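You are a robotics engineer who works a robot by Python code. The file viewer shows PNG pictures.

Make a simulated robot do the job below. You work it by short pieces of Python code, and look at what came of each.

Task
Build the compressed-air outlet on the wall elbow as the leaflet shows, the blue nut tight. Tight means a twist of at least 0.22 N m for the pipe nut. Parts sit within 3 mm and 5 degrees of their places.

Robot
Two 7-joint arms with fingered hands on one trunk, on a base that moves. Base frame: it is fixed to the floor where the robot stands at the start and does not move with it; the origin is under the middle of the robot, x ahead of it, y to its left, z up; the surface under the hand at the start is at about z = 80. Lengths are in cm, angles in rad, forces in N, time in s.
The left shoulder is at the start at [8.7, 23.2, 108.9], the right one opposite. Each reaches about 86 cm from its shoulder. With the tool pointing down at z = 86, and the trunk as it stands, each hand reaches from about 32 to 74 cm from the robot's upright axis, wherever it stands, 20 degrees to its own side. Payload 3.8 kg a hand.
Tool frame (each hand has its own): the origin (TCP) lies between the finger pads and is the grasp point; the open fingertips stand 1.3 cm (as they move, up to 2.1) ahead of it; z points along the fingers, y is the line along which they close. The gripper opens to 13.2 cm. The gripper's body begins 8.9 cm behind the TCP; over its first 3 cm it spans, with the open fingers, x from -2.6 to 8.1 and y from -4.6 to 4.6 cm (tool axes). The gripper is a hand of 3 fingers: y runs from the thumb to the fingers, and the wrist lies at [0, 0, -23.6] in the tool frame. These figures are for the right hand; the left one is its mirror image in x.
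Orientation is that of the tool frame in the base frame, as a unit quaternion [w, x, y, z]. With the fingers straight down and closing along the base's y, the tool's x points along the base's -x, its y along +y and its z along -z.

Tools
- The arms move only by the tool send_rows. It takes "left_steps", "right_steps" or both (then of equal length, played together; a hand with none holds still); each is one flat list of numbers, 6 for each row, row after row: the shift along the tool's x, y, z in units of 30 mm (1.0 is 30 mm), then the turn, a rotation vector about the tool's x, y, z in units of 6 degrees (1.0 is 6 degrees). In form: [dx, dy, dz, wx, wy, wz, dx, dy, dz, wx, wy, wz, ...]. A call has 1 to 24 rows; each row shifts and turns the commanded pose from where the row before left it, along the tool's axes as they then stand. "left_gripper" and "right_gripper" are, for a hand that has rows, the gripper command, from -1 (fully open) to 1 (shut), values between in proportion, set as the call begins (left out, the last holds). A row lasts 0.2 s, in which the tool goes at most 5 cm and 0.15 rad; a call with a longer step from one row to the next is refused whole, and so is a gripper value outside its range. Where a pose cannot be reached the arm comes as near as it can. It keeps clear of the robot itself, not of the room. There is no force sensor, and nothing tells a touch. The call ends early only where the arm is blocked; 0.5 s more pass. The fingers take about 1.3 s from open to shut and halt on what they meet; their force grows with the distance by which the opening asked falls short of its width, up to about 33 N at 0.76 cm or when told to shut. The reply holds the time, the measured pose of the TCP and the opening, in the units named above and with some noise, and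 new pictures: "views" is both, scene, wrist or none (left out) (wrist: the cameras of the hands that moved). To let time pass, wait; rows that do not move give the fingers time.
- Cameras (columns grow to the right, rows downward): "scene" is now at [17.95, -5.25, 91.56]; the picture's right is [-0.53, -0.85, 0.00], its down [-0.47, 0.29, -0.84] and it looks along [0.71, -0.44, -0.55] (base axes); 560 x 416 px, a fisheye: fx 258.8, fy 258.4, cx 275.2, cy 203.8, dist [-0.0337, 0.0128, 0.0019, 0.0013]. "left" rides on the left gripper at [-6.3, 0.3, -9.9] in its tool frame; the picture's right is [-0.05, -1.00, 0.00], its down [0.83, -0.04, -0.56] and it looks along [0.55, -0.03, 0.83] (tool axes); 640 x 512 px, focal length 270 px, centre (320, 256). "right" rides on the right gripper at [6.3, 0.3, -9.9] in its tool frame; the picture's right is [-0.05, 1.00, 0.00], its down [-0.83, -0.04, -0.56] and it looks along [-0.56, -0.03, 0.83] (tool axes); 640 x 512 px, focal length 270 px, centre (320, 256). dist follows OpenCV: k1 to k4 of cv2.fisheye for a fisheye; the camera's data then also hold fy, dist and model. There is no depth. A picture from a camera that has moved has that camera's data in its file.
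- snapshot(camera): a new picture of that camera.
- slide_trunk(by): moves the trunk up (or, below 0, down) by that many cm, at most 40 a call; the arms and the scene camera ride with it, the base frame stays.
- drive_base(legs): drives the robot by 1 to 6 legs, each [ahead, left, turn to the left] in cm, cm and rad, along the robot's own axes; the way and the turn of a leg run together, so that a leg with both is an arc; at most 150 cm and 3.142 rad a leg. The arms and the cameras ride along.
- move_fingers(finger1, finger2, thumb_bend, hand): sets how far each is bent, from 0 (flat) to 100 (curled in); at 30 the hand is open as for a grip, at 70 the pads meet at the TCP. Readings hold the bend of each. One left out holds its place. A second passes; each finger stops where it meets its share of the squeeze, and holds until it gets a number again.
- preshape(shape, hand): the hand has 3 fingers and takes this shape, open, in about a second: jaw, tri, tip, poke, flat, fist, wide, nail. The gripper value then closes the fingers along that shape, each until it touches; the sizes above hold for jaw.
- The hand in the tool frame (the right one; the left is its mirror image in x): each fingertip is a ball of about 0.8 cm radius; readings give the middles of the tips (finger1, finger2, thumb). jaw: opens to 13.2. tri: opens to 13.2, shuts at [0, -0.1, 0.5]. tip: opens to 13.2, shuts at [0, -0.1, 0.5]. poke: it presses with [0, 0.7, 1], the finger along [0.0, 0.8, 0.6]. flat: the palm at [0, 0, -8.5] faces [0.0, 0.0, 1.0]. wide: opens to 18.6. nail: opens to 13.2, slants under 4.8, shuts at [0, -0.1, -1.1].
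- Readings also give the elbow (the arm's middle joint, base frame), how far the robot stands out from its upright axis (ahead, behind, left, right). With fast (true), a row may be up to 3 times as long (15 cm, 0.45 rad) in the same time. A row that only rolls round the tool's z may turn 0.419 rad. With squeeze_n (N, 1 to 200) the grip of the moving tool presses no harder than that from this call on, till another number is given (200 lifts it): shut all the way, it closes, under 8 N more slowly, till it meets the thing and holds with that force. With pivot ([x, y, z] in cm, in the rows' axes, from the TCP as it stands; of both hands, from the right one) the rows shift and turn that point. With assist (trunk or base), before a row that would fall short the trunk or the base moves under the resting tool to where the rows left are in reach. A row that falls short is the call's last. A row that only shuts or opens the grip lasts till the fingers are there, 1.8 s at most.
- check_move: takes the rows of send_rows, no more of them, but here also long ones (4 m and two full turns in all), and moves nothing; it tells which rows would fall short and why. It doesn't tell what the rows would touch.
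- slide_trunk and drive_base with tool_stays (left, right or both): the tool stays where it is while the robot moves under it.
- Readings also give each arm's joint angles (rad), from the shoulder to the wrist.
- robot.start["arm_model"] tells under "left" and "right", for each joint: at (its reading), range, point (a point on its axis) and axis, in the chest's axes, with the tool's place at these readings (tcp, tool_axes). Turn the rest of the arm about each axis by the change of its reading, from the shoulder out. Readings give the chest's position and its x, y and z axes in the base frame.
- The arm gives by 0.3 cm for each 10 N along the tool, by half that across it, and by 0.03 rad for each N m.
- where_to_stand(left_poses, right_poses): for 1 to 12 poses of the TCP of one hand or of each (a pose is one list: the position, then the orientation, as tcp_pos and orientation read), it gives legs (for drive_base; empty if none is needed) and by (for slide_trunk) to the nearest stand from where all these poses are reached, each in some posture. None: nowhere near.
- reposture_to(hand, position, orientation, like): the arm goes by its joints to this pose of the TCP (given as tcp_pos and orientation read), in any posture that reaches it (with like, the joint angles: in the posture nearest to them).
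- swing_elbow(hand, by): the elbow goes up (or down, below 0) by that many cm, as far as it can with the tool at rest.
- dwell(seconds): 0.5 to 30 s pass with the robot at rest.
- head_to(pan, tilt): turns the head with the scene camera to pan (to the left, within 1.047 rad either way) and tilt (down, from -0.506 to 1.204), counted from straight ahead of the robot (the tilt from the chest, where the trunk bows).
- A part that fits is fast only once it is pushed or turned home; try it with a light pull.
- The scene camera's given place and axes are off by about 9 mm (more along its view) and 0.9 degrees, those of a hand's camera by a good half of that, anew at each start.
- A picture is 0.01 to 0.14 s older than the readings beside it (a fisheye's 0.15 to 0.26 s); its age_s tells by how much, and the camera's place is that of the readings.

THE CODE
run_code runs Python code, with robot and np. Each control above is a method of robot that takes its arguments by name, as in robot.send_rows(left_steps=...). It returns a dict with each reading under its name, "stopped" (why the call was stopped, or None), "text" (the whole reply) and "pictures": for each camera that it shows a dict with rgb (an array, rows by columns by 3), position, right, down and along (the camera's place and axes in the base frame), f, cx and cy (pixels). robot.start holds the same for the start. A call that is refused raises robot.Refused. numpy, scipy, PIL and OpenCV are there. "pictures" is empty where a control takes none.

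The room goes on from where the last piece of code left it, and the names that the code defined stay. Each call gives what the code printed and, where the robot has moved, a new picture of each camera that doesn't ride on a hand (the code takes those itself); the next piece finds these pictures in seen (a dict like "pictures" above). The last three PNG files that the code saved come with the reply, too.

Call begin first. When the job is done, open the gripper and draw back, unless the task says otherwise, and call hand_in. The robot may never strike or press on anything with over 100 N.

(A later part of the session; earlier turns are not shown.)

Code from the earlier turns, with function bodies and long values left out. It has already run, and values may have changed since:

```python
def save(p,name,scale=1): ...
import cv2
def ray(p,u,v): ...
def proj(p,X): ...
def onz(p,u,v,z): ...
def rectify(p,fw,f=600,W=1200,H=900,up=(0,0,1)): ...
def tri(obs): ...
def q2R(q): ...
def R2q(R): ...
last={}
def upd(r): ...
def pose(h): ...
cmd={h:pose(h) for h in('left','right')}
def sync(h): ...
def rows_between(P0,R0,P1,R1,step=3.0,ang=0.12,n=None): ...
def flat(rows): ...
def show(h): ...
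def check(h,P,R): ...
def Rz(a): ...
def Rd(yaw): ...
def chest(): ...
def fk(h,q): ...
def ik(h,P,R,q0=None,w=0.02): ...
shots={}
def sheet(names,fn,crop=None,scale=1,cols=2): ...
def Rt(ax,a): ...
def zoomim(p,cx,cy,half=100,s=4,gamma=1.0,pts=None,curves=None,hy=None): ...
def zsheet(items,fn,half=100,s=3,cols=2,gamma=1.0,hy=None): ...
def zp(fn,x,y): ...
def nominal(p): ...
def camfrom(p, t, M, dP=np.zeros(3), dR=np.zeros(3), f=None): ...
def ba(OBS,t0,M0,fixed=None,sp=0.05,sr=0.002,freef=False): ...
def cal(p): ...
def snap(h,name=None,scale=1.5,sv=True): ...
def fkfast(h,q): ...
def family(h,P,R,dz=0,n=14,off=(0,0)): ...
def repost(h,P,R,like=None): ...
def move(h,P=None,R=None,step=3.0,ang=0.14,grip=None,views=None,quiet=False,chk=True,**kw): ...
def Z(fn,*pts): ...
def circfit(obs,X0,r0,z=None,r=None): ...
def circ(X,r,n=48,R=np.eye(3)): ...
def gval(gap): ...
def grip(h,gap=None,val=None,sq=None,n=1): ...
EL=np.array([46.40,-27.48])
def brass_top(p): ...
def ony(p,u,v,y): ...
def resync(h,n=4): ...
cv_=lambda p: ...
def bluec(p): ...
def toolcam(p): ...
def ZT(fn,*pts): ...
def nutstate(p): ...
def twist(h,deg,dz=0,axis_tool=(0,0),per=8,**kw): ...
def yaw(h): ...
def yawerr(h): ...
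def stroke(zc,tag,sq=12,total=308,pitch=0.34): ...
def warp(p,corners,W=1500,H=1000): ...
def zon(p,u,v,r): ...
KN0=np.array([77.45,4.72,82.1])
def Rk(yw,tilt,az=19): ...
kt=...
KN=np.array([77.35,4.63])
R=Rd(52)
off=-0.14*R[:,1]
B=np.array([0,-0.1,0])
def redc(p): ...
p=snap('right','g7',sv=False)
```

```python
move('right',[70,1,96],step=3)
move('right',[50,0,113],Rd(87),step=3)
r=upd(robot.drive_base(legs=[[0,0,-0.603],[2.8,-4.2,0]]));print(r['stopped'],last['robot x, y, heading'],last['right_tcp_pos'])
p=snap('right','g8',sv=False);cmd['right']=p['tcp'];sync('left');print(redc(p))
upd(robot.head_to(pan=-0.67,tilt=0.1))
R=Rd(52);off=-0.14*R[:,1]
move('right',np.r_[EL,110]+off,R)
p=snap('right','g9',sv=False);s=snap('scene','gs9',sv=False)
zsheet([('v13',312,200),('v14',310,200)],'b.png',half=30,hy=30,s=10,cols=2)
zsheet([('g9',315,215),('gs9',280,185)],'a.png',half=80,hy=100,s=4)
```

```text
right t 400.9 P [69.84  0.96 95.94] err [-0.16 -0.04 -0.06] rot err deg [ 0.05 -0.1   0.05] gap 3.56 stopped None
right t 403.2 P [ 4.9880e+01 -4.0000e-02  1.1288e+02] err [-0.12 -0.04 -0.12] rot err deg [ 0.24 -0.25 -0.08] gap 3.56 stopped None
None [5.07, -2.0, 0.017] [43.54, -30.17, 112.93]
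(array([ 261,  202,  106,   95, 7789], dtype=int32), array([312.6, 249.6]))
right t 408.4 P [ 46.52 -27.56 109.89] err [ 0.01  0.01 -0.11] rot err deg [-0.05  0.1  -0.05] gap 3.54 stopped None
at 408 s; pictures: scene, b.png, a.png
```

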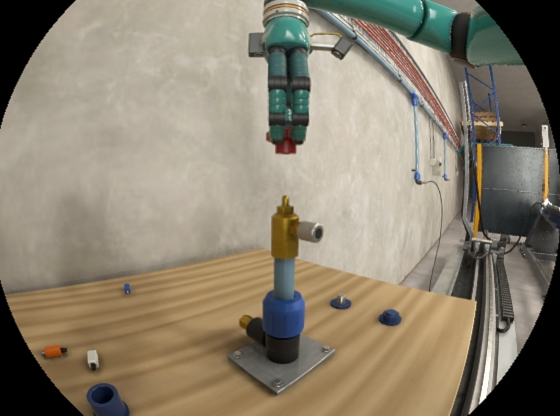

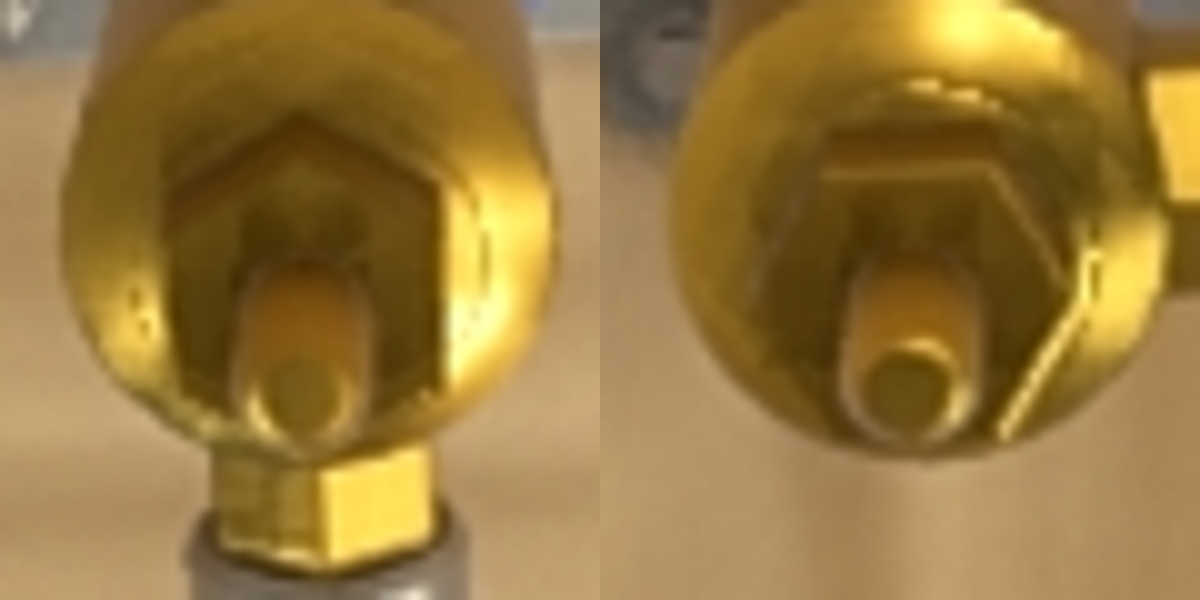

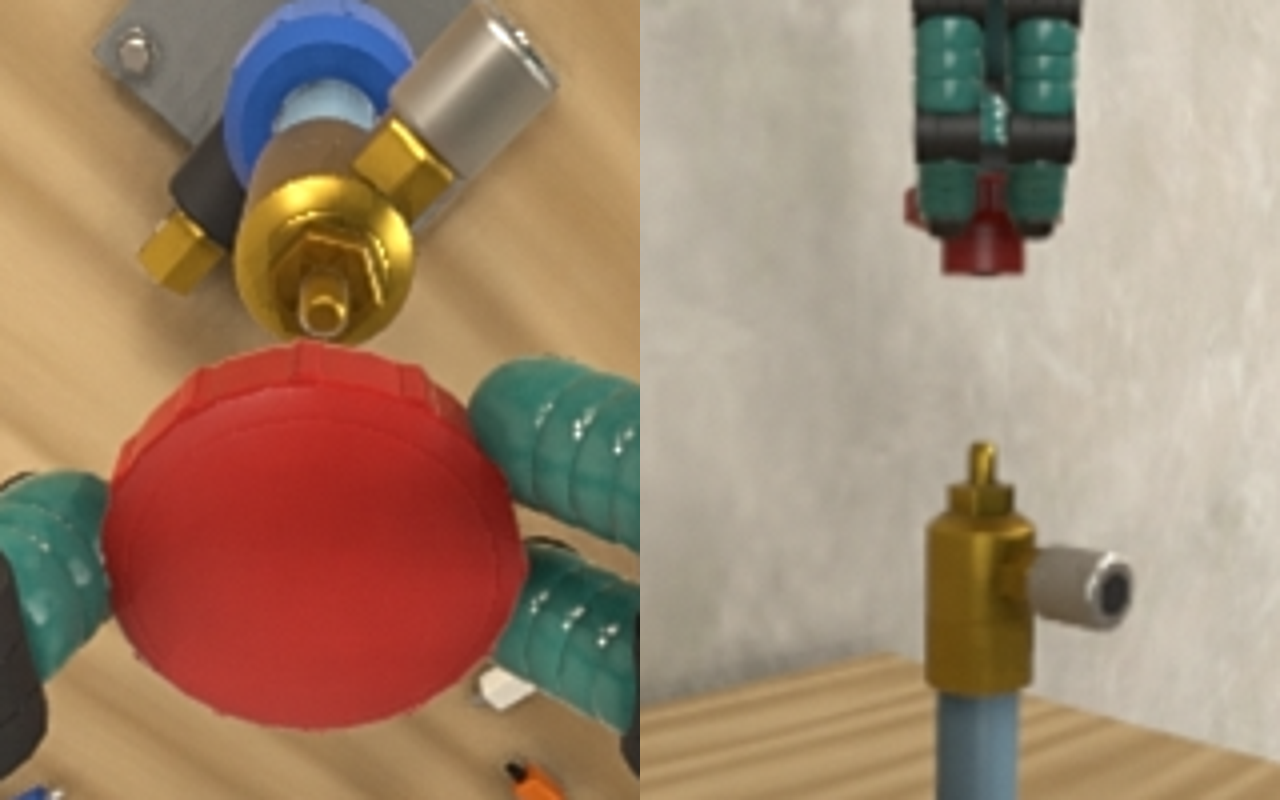

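```python
ST=tri(Z('b.png',(303,395),(905,388))+Z('a.png',(322,313)));print('stem top',ST)
ST=ST[0]
move('right',np.r_[ST[:2],105.7]+off,R,step=1.2)
p=snap('right','g10',sv=False);s=snap('scene','gs10',sv=False);print(p['tcp'][0]-off)
R2=Rd(142);off2=-0.14*R2[:,1]
move('right',np.r_[ST[:2],105.7]+off2,R2)
p=snap('right','g11',sv=False);s=snap('scene','gs11',sv=False);print(p['tcp'][0]-off2,redc(p))
zsheet([('gs10',286,192),('gs11',286,192)],'a.png',half=32,hy=36,s=11,gamma=0.8)
zsheet([('g10',315,225),('g11',315,225)],'b.png',half=75,hy=85,s=4)
```

```text
stem top (array([ 46.41459067, -27.51480283, 103.02445449]), [array([-0.9,  1. ]), array([-0.5, -1.8]), array([0.2, 0.8])])
right t 409.6 P [ 46.51 -27.58 105.52] err [-0.01  0.02 -0.18] rot err deg [ 0.    0.   -0.05] gap 3.54 stopped None
[ 46.33048094 -27.47902979 105.53074023]
right t 412.4 P [ 46.48 -27.49 105.62] err [-0.02 -0.09 -0.08] rot err deg [-0.07  0.15 -0.07] gap 3.54 stopped None
[ 46.35213747 -27.58264662 105.66402913] (array([ 262,  201,  101,   89, 6149], dtype=int32), array([310.1, 242. ]))
at 412 s; pictures: scene, a.png, b.png
```

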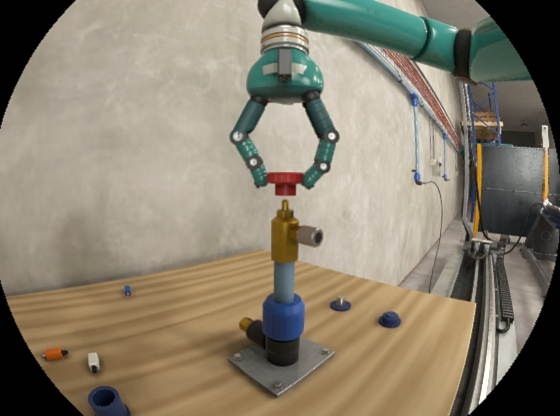

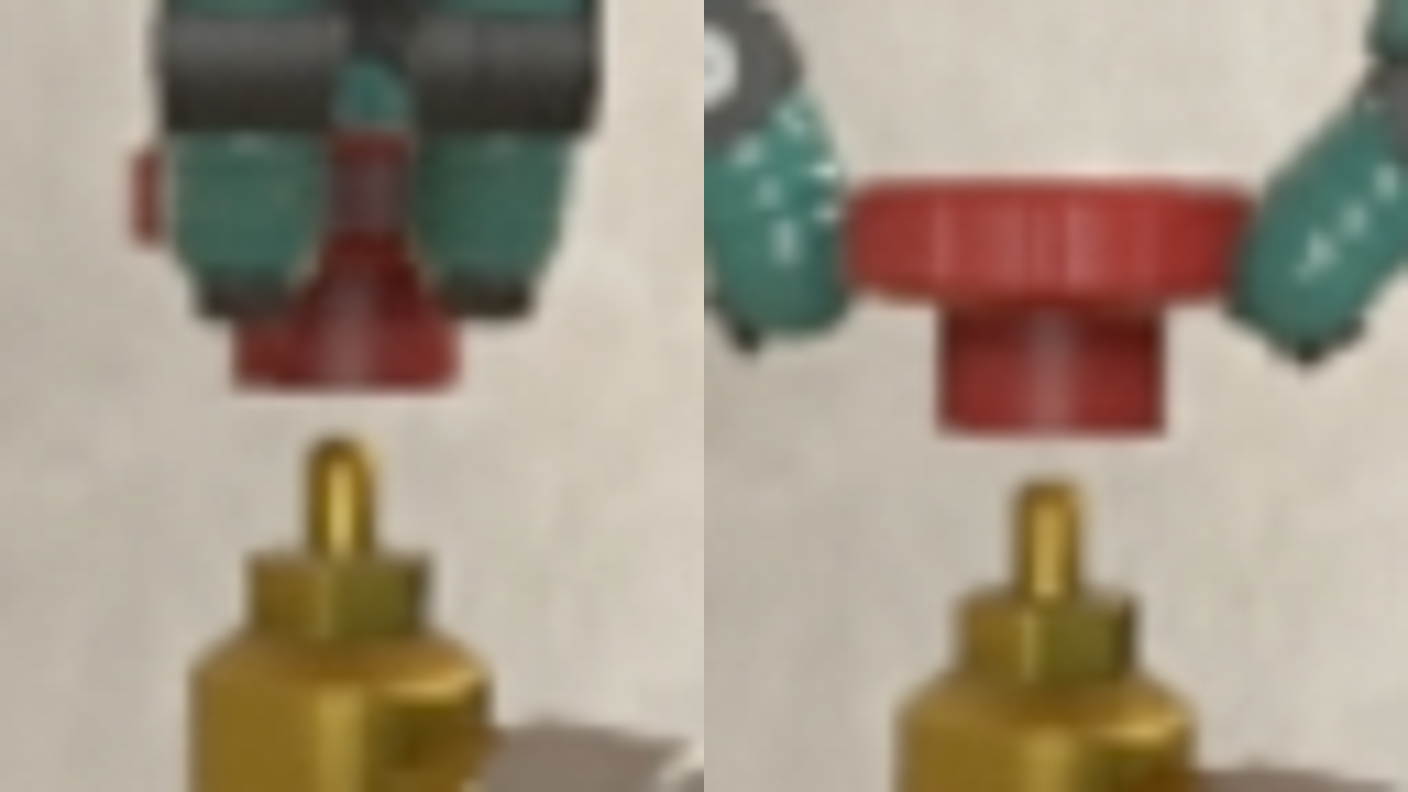

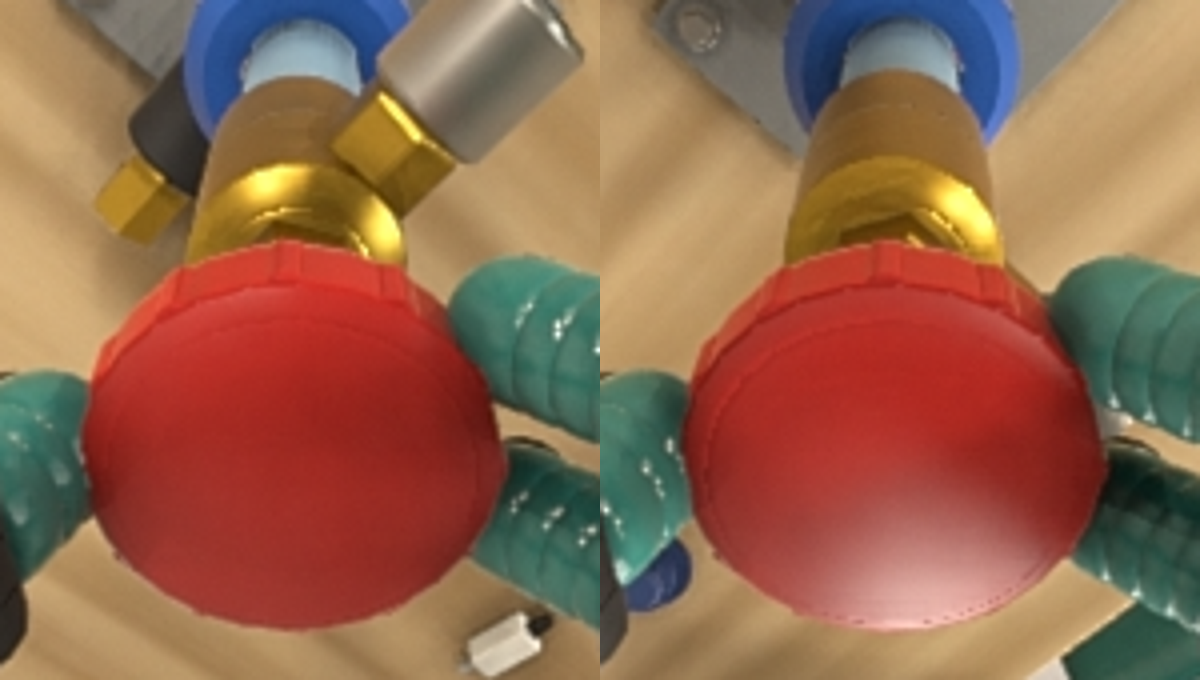

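```python
names=[]
for k in range(10):
    move('right',cmd['right'][0]+[0,0,-0.25],step=0.3,quiet=True)
    p=snap('right','g12',sv=False);e=p['tcp'][0]-cmd['right'][0];print(p['tcp'][0].round(2),e.round(2),last['right_finger_gap'])
    snap('scene','gq%d'%k,sv=False);names.append('gq%d'%k)
    if e[2]>0.25: break
zsheet([(n,286,200) for n in names[-6:]],'a.png',half=28,hy=30,s=8,gamma=0.8,cols=3)
```

```text
[ 46.49 -27.41 105.44] [-0.01 -0.01 -0.01] 3.54
[ 46.5  -27.41 105.16] [ 0.   -0.   -0.04] 3.54
[ 46.43 -27.45 104.96] [-0.07 -0.04  0.01] 3.54
[ 46.47 -27.4  104.84] [-0.03  0.    0.14] 3.54
[ 46.43 -27.55 104.45] [-0.07 -0.14 -0.  ] 3.54
[ 46.48 -27.44 104.13] [-0.02 -0.04 -0.07] 3.54
[ 46.41 -27.57 104.  ] [-0.09 -0.16  0.05] 3.54
[ 46.49 -27.53 103.96] [-0.02 -0.12  0.26] 3.6
at 416 s; pictures: scene, a.png
```

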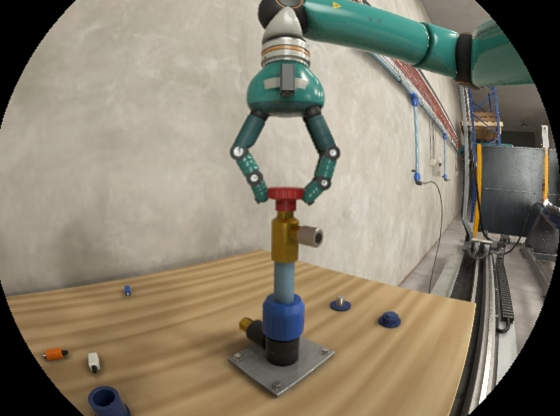

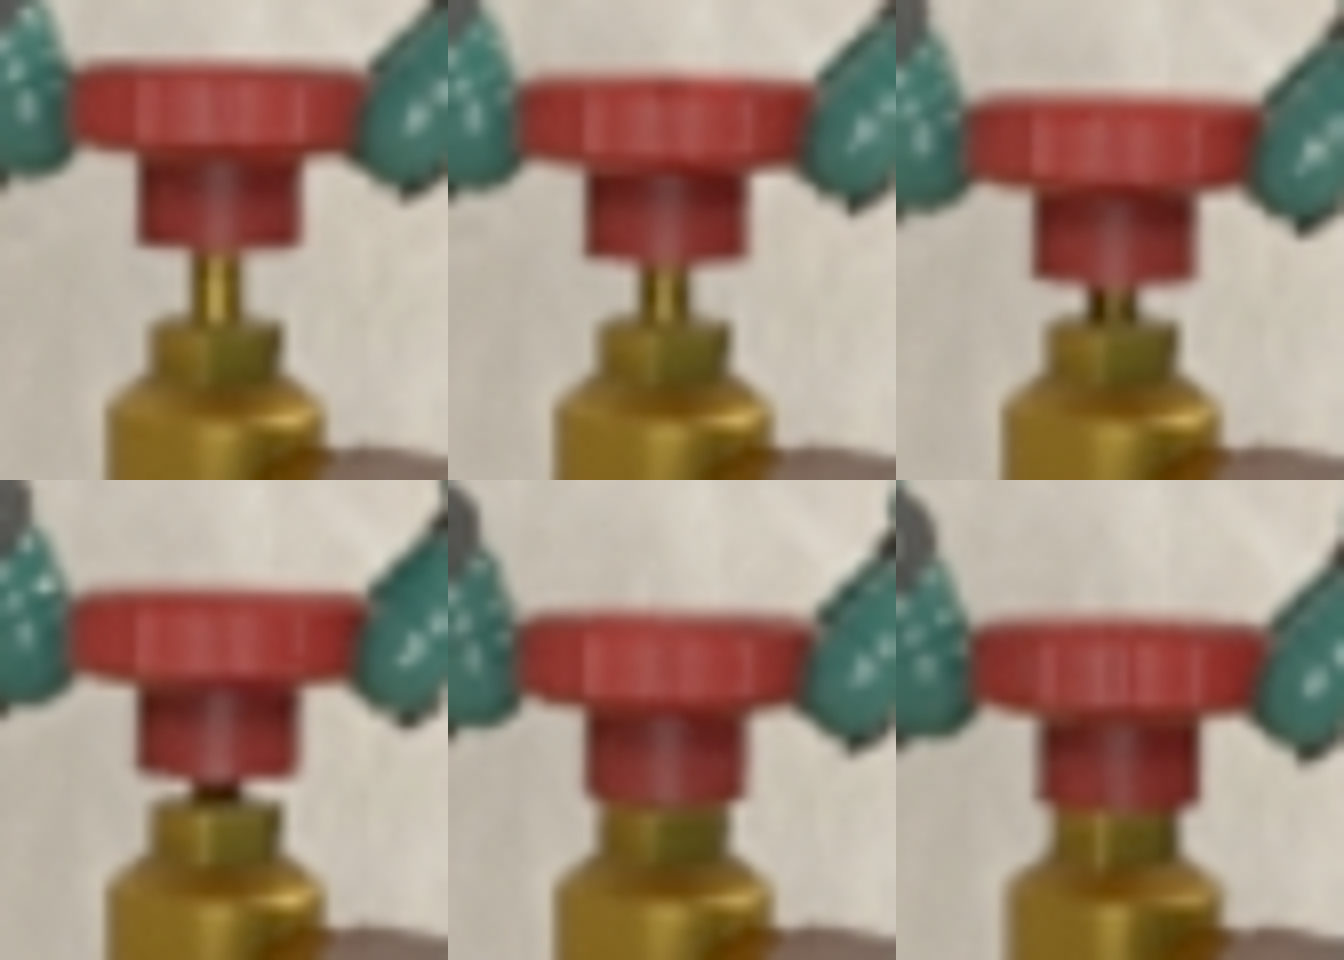

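```python
names=[]
for k in range(2):
    move('right',cmd['right'][0]+[0,0,-0.2],step=0.3,quiet=True)
    p=snap('right','g12',sv=False);e=p['tcp'][0]-cmd['right'][0];print(p['tcp'][0].round(2),e.round(2),last['right_finger_gap'])
    snap('scene','gr%d'%k,sv=False);names.append('gr%d'%k)
x0,y0=cmd['right'][0][:2]
for k,z in enumerate([103.95,104.3]):
    move('right',[x0,y0,z],step=0.25,quiet=True)
    p=snap('right','g12',sv=False);e=p['tcp'][0]-cmd['right'][0];print(p['tcp'][0].round(2),e.round(2),last['right_finger_gap'])
    snap('scene','gr%d'%(k+2),sv=False);names.append('gr%d'%(k+2))
zsheet([(n,286,245) for n in names],'a.png',half=28,hy=70,s=6,gamma=0.8,cols=4)
```

```text
[ 46.48 -27.41 103.85] [-0.02 -0.    0.35] 3.59
[ 46.53 -27.37 103.81] [0.03 0.04 0.51] 3.63
[ 46.49 -27.4  103.88] [-0.01  0.   -0.07] 3.62
[ 46.47 -27.53 104.22] [-0.03 -0.13 -0.08] 3.57
at 419 s; pictures: scene, a.png
```

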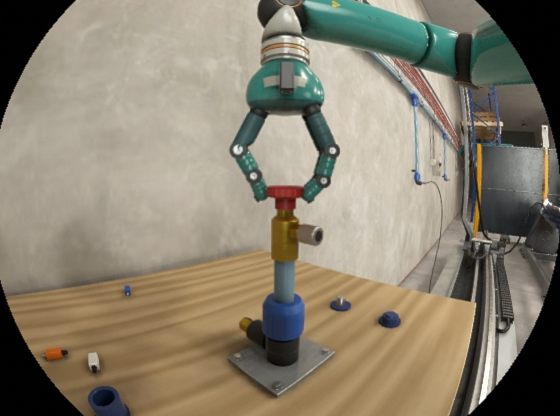

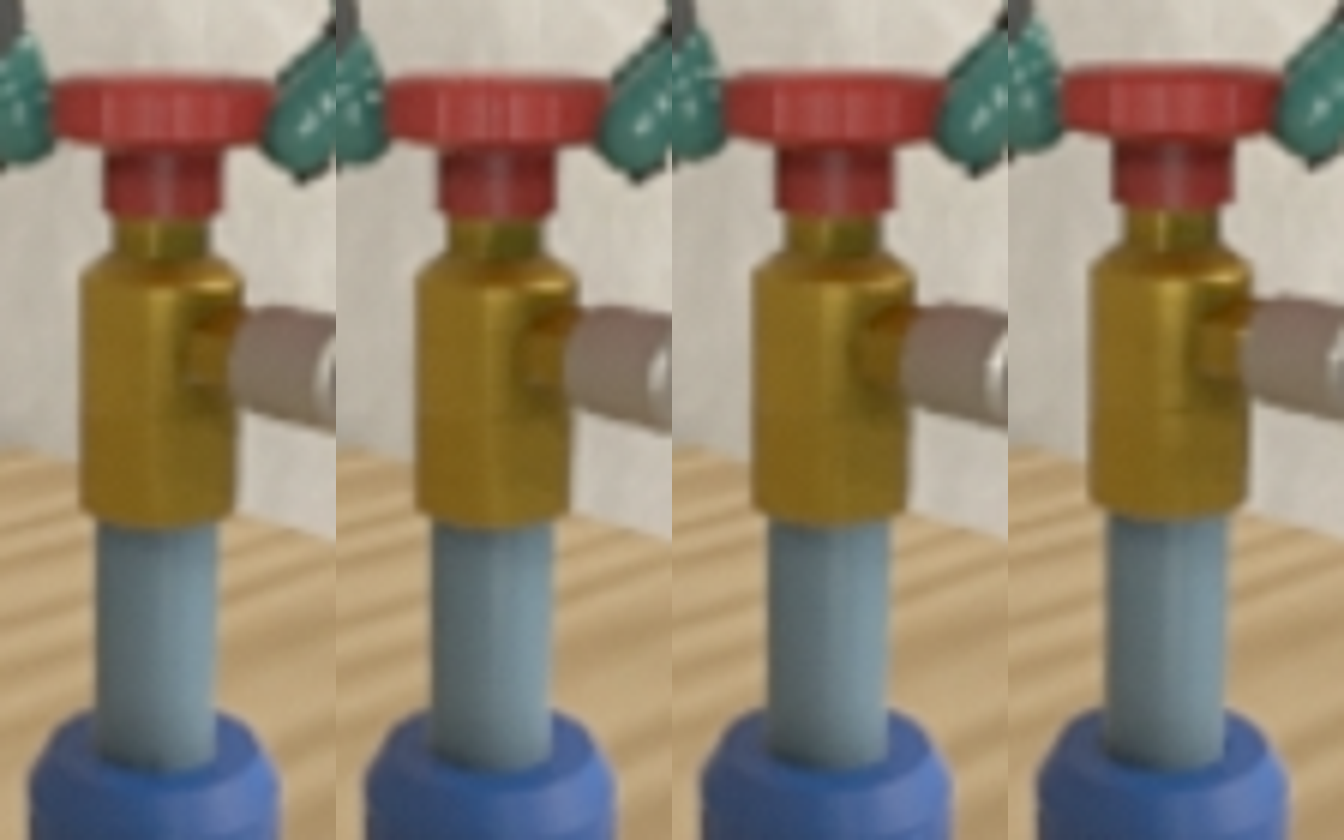

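```python
move('right',[x0,y0,103.6],step=0.25)
move('right',[x0,y0,103.9],step=0.25)
grip('right',7.5,n=3)
move('right',[x0,y0,109],step=1.5)
grip('right',val=-1,sq=200)
move('right',[45.5,-27.5,109],Rd(96));p=snap('right','f0',sv=False)
move('right',[44.5,-27.5,109],Rd(6));p=snap('right','f1',sv=False)
s=snap('scene','fs',sv=False)
zsheet([('f0',325,185),('f1',315,175)],'a.png',half=85,hy=100,s=4)
zsheet([('fs',286,285)],'b.png',half=70,hy=115,s=5,gamma=0.8,cols=1)
```

```text
right t 419.7 P [ 46.29 -27.52 103.96] err [-0.21 -0.12  0.36] rot err deg [ 0.11 -0.04 -0.17] gap 3.66 stopped None
right t 420.5 P [ 46.55 -27.47 103.9 ] err [ 0.05 -0.07  0.  ] rot err deg [ 0.15  0.07 -0.17] gap 3.58 stopped None
grip gap 7.52 bend [48.0, 47.0, 48.0] tips [[1.22, 4.49, 0.49], [-1.13, 4.47, 0.5], [-0.01, -4.63, 0.36]] None
right t 423.6 P [ 46.59 -27.44 108.79] err [ 0.09 -0.04 -0.21] rot err deg [-0.03  0.25 -0.07] gap 7.52 stopped None
grip gap 13.21 bend [30.0, 30.0, 30.0] tips [[1.13, 7.39, 0.52], [-1.2, 7.41, 0.5], [0.05, -7.56, 0.37]] None
right t 426.4 P [ 45.43 -27.59 109.04] err [-0.07 -0.09  0.04] rot err deg [ 0.17 -0.15 -0.25] gap 13.21 stopped None
right t 429.2 P [ 44.48 -27.45 108.93] err [-0.02  0.05 -0.07] rot err deg [-0.12  0.11  0.07] gap 13.21 stopped None
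at 429 s; pictures: scene, a.png, b.png
```

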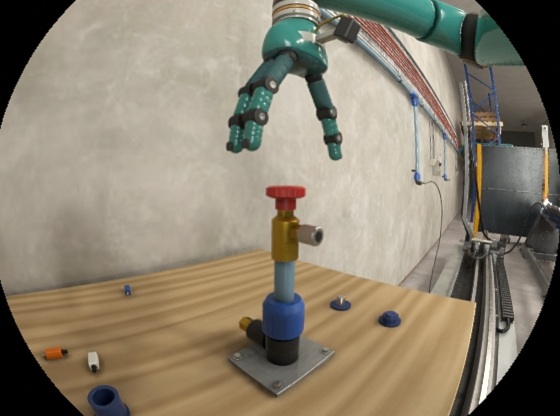

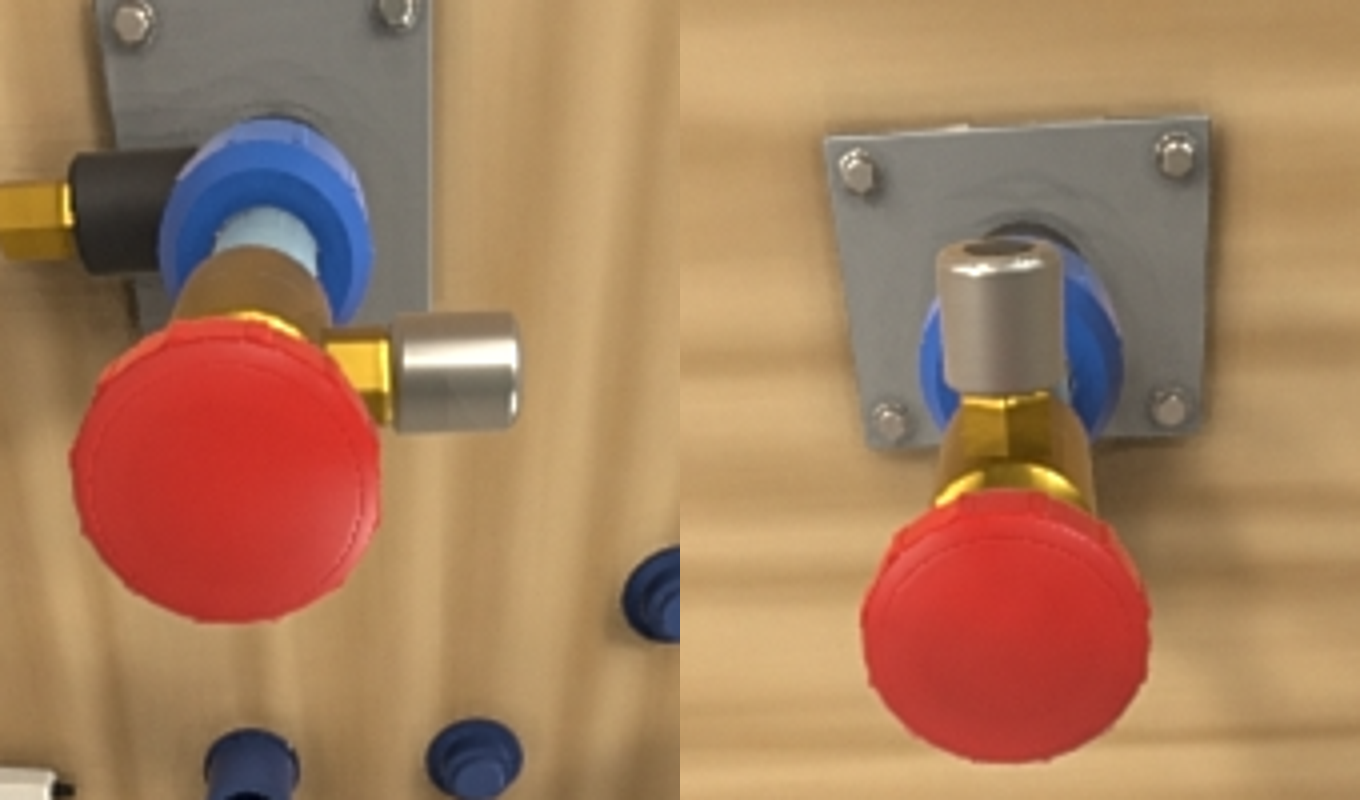

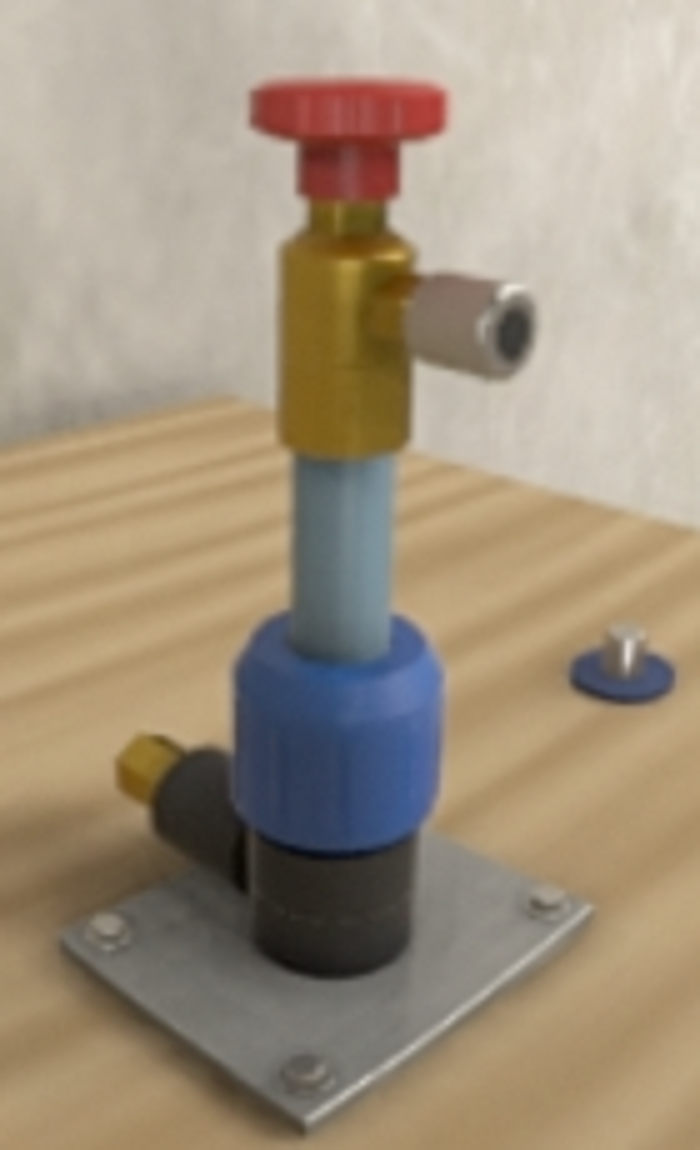

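```python
oe=tri(Z('a.png',(522,368),(1000,247)));print('outlet end',oe)
kc=tri(Z('a.png',(223,489),(1005,648)));print('knob top',kc)
zo=99.35
for a,b in [((398,373),(510,370)),((1004,385),(1000,262))]:
    (p1,u1,v1),(p2,u2,v2)=Z('a.png',a,b);A_=onz(p1,u1,v1,zo);B_=onz(p2,u2,v2,zo);print('outlet line yaw',np.degrees(np.arctan2(*(B_-A_)[1::-1]))%360)
d=oe[0][:2]-EL;print('outlet yaw from axis',np.degrees(np.arctan2(d[1],d[0]))%360,'wanted 186.25')
move('right',[44.5,-27.5,114],Rd(6))
move('right',[34,-42,116],Rd(30))
p=snap('right','f2',1.6)
upd(robot.dwell(seconds=3))
r=upd(robot.head_to(pan=-0.3,tilt=0.35));save(r['pictures']['scene'],'fin.png',2)
```

```text
outlet end (array([ 41.51099422, -27.94457372,  99.47629156]), [array([-1.4,  1.4]), array([-1.5, -1.6])])
knob top (array([ 46.37211857, -27.48750475, 104.07878688]), [array([-0.6,  0.7]), array([-0.6, -0.7])])
outlet line yaw 184.54093938521152
outlet line yaw 184.12163181270617
outlet yaw from axis 185.42818495459642 wanted 186.25
right t 430.1 P [ 44.49 -27.56 114.18] err [-0.01 -0.06  0.18] rot err deg [-0.11 -0.01  0.3 ] gap 13.21 stopped None
right t 432.1 P [ 34.09 -42.04 115.91] err [ 0.09 -0.04 -0.09] rot err deg [ 0.22  0.06 -0.09] gap 13.21 stopped None
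at 436 s; pictures: scene, f2.png, fin.png
```

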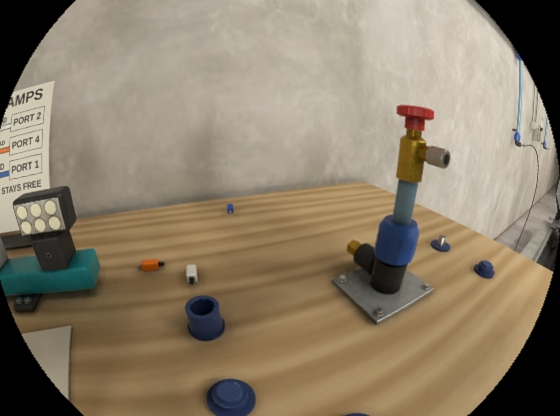

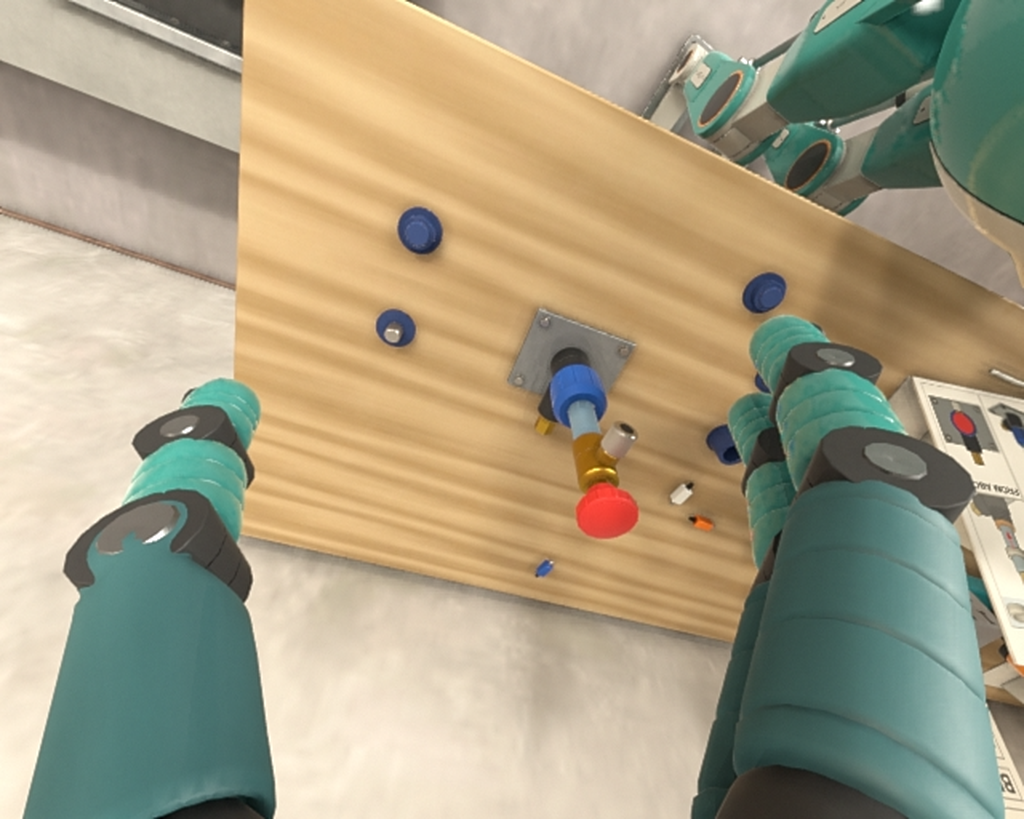

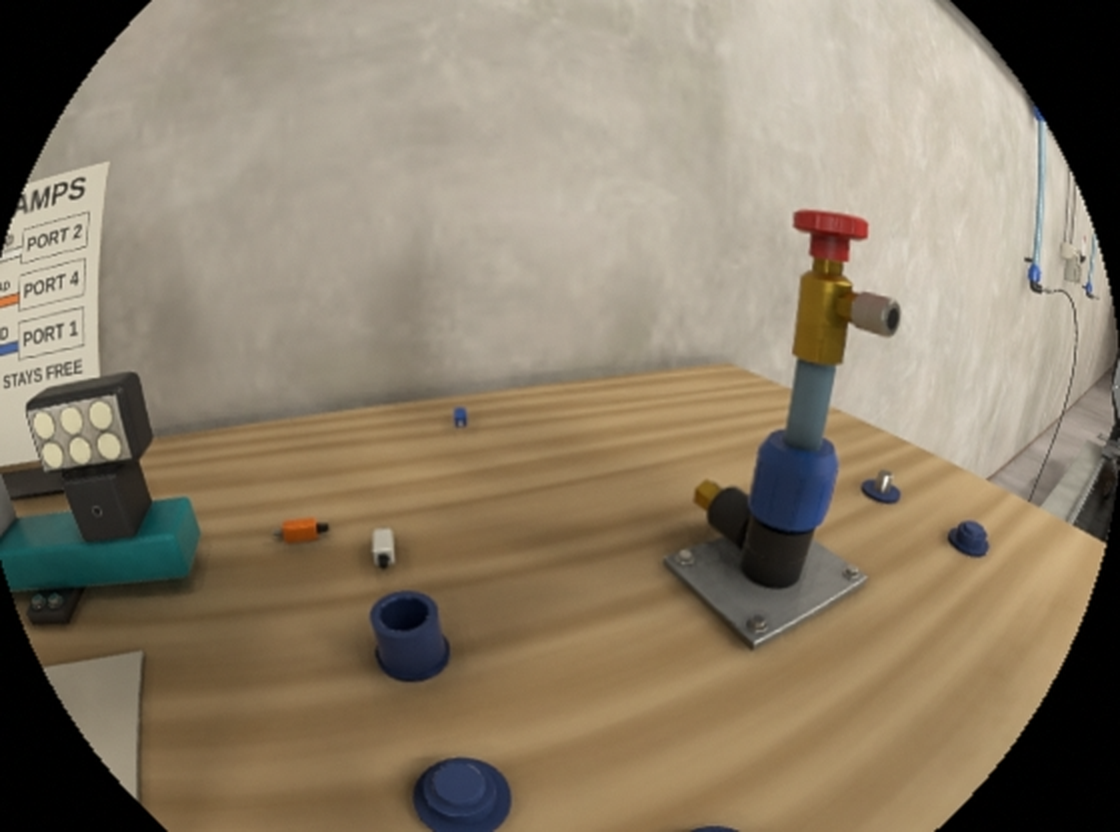

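Request:
hand_in()

```text
Handed in.
```

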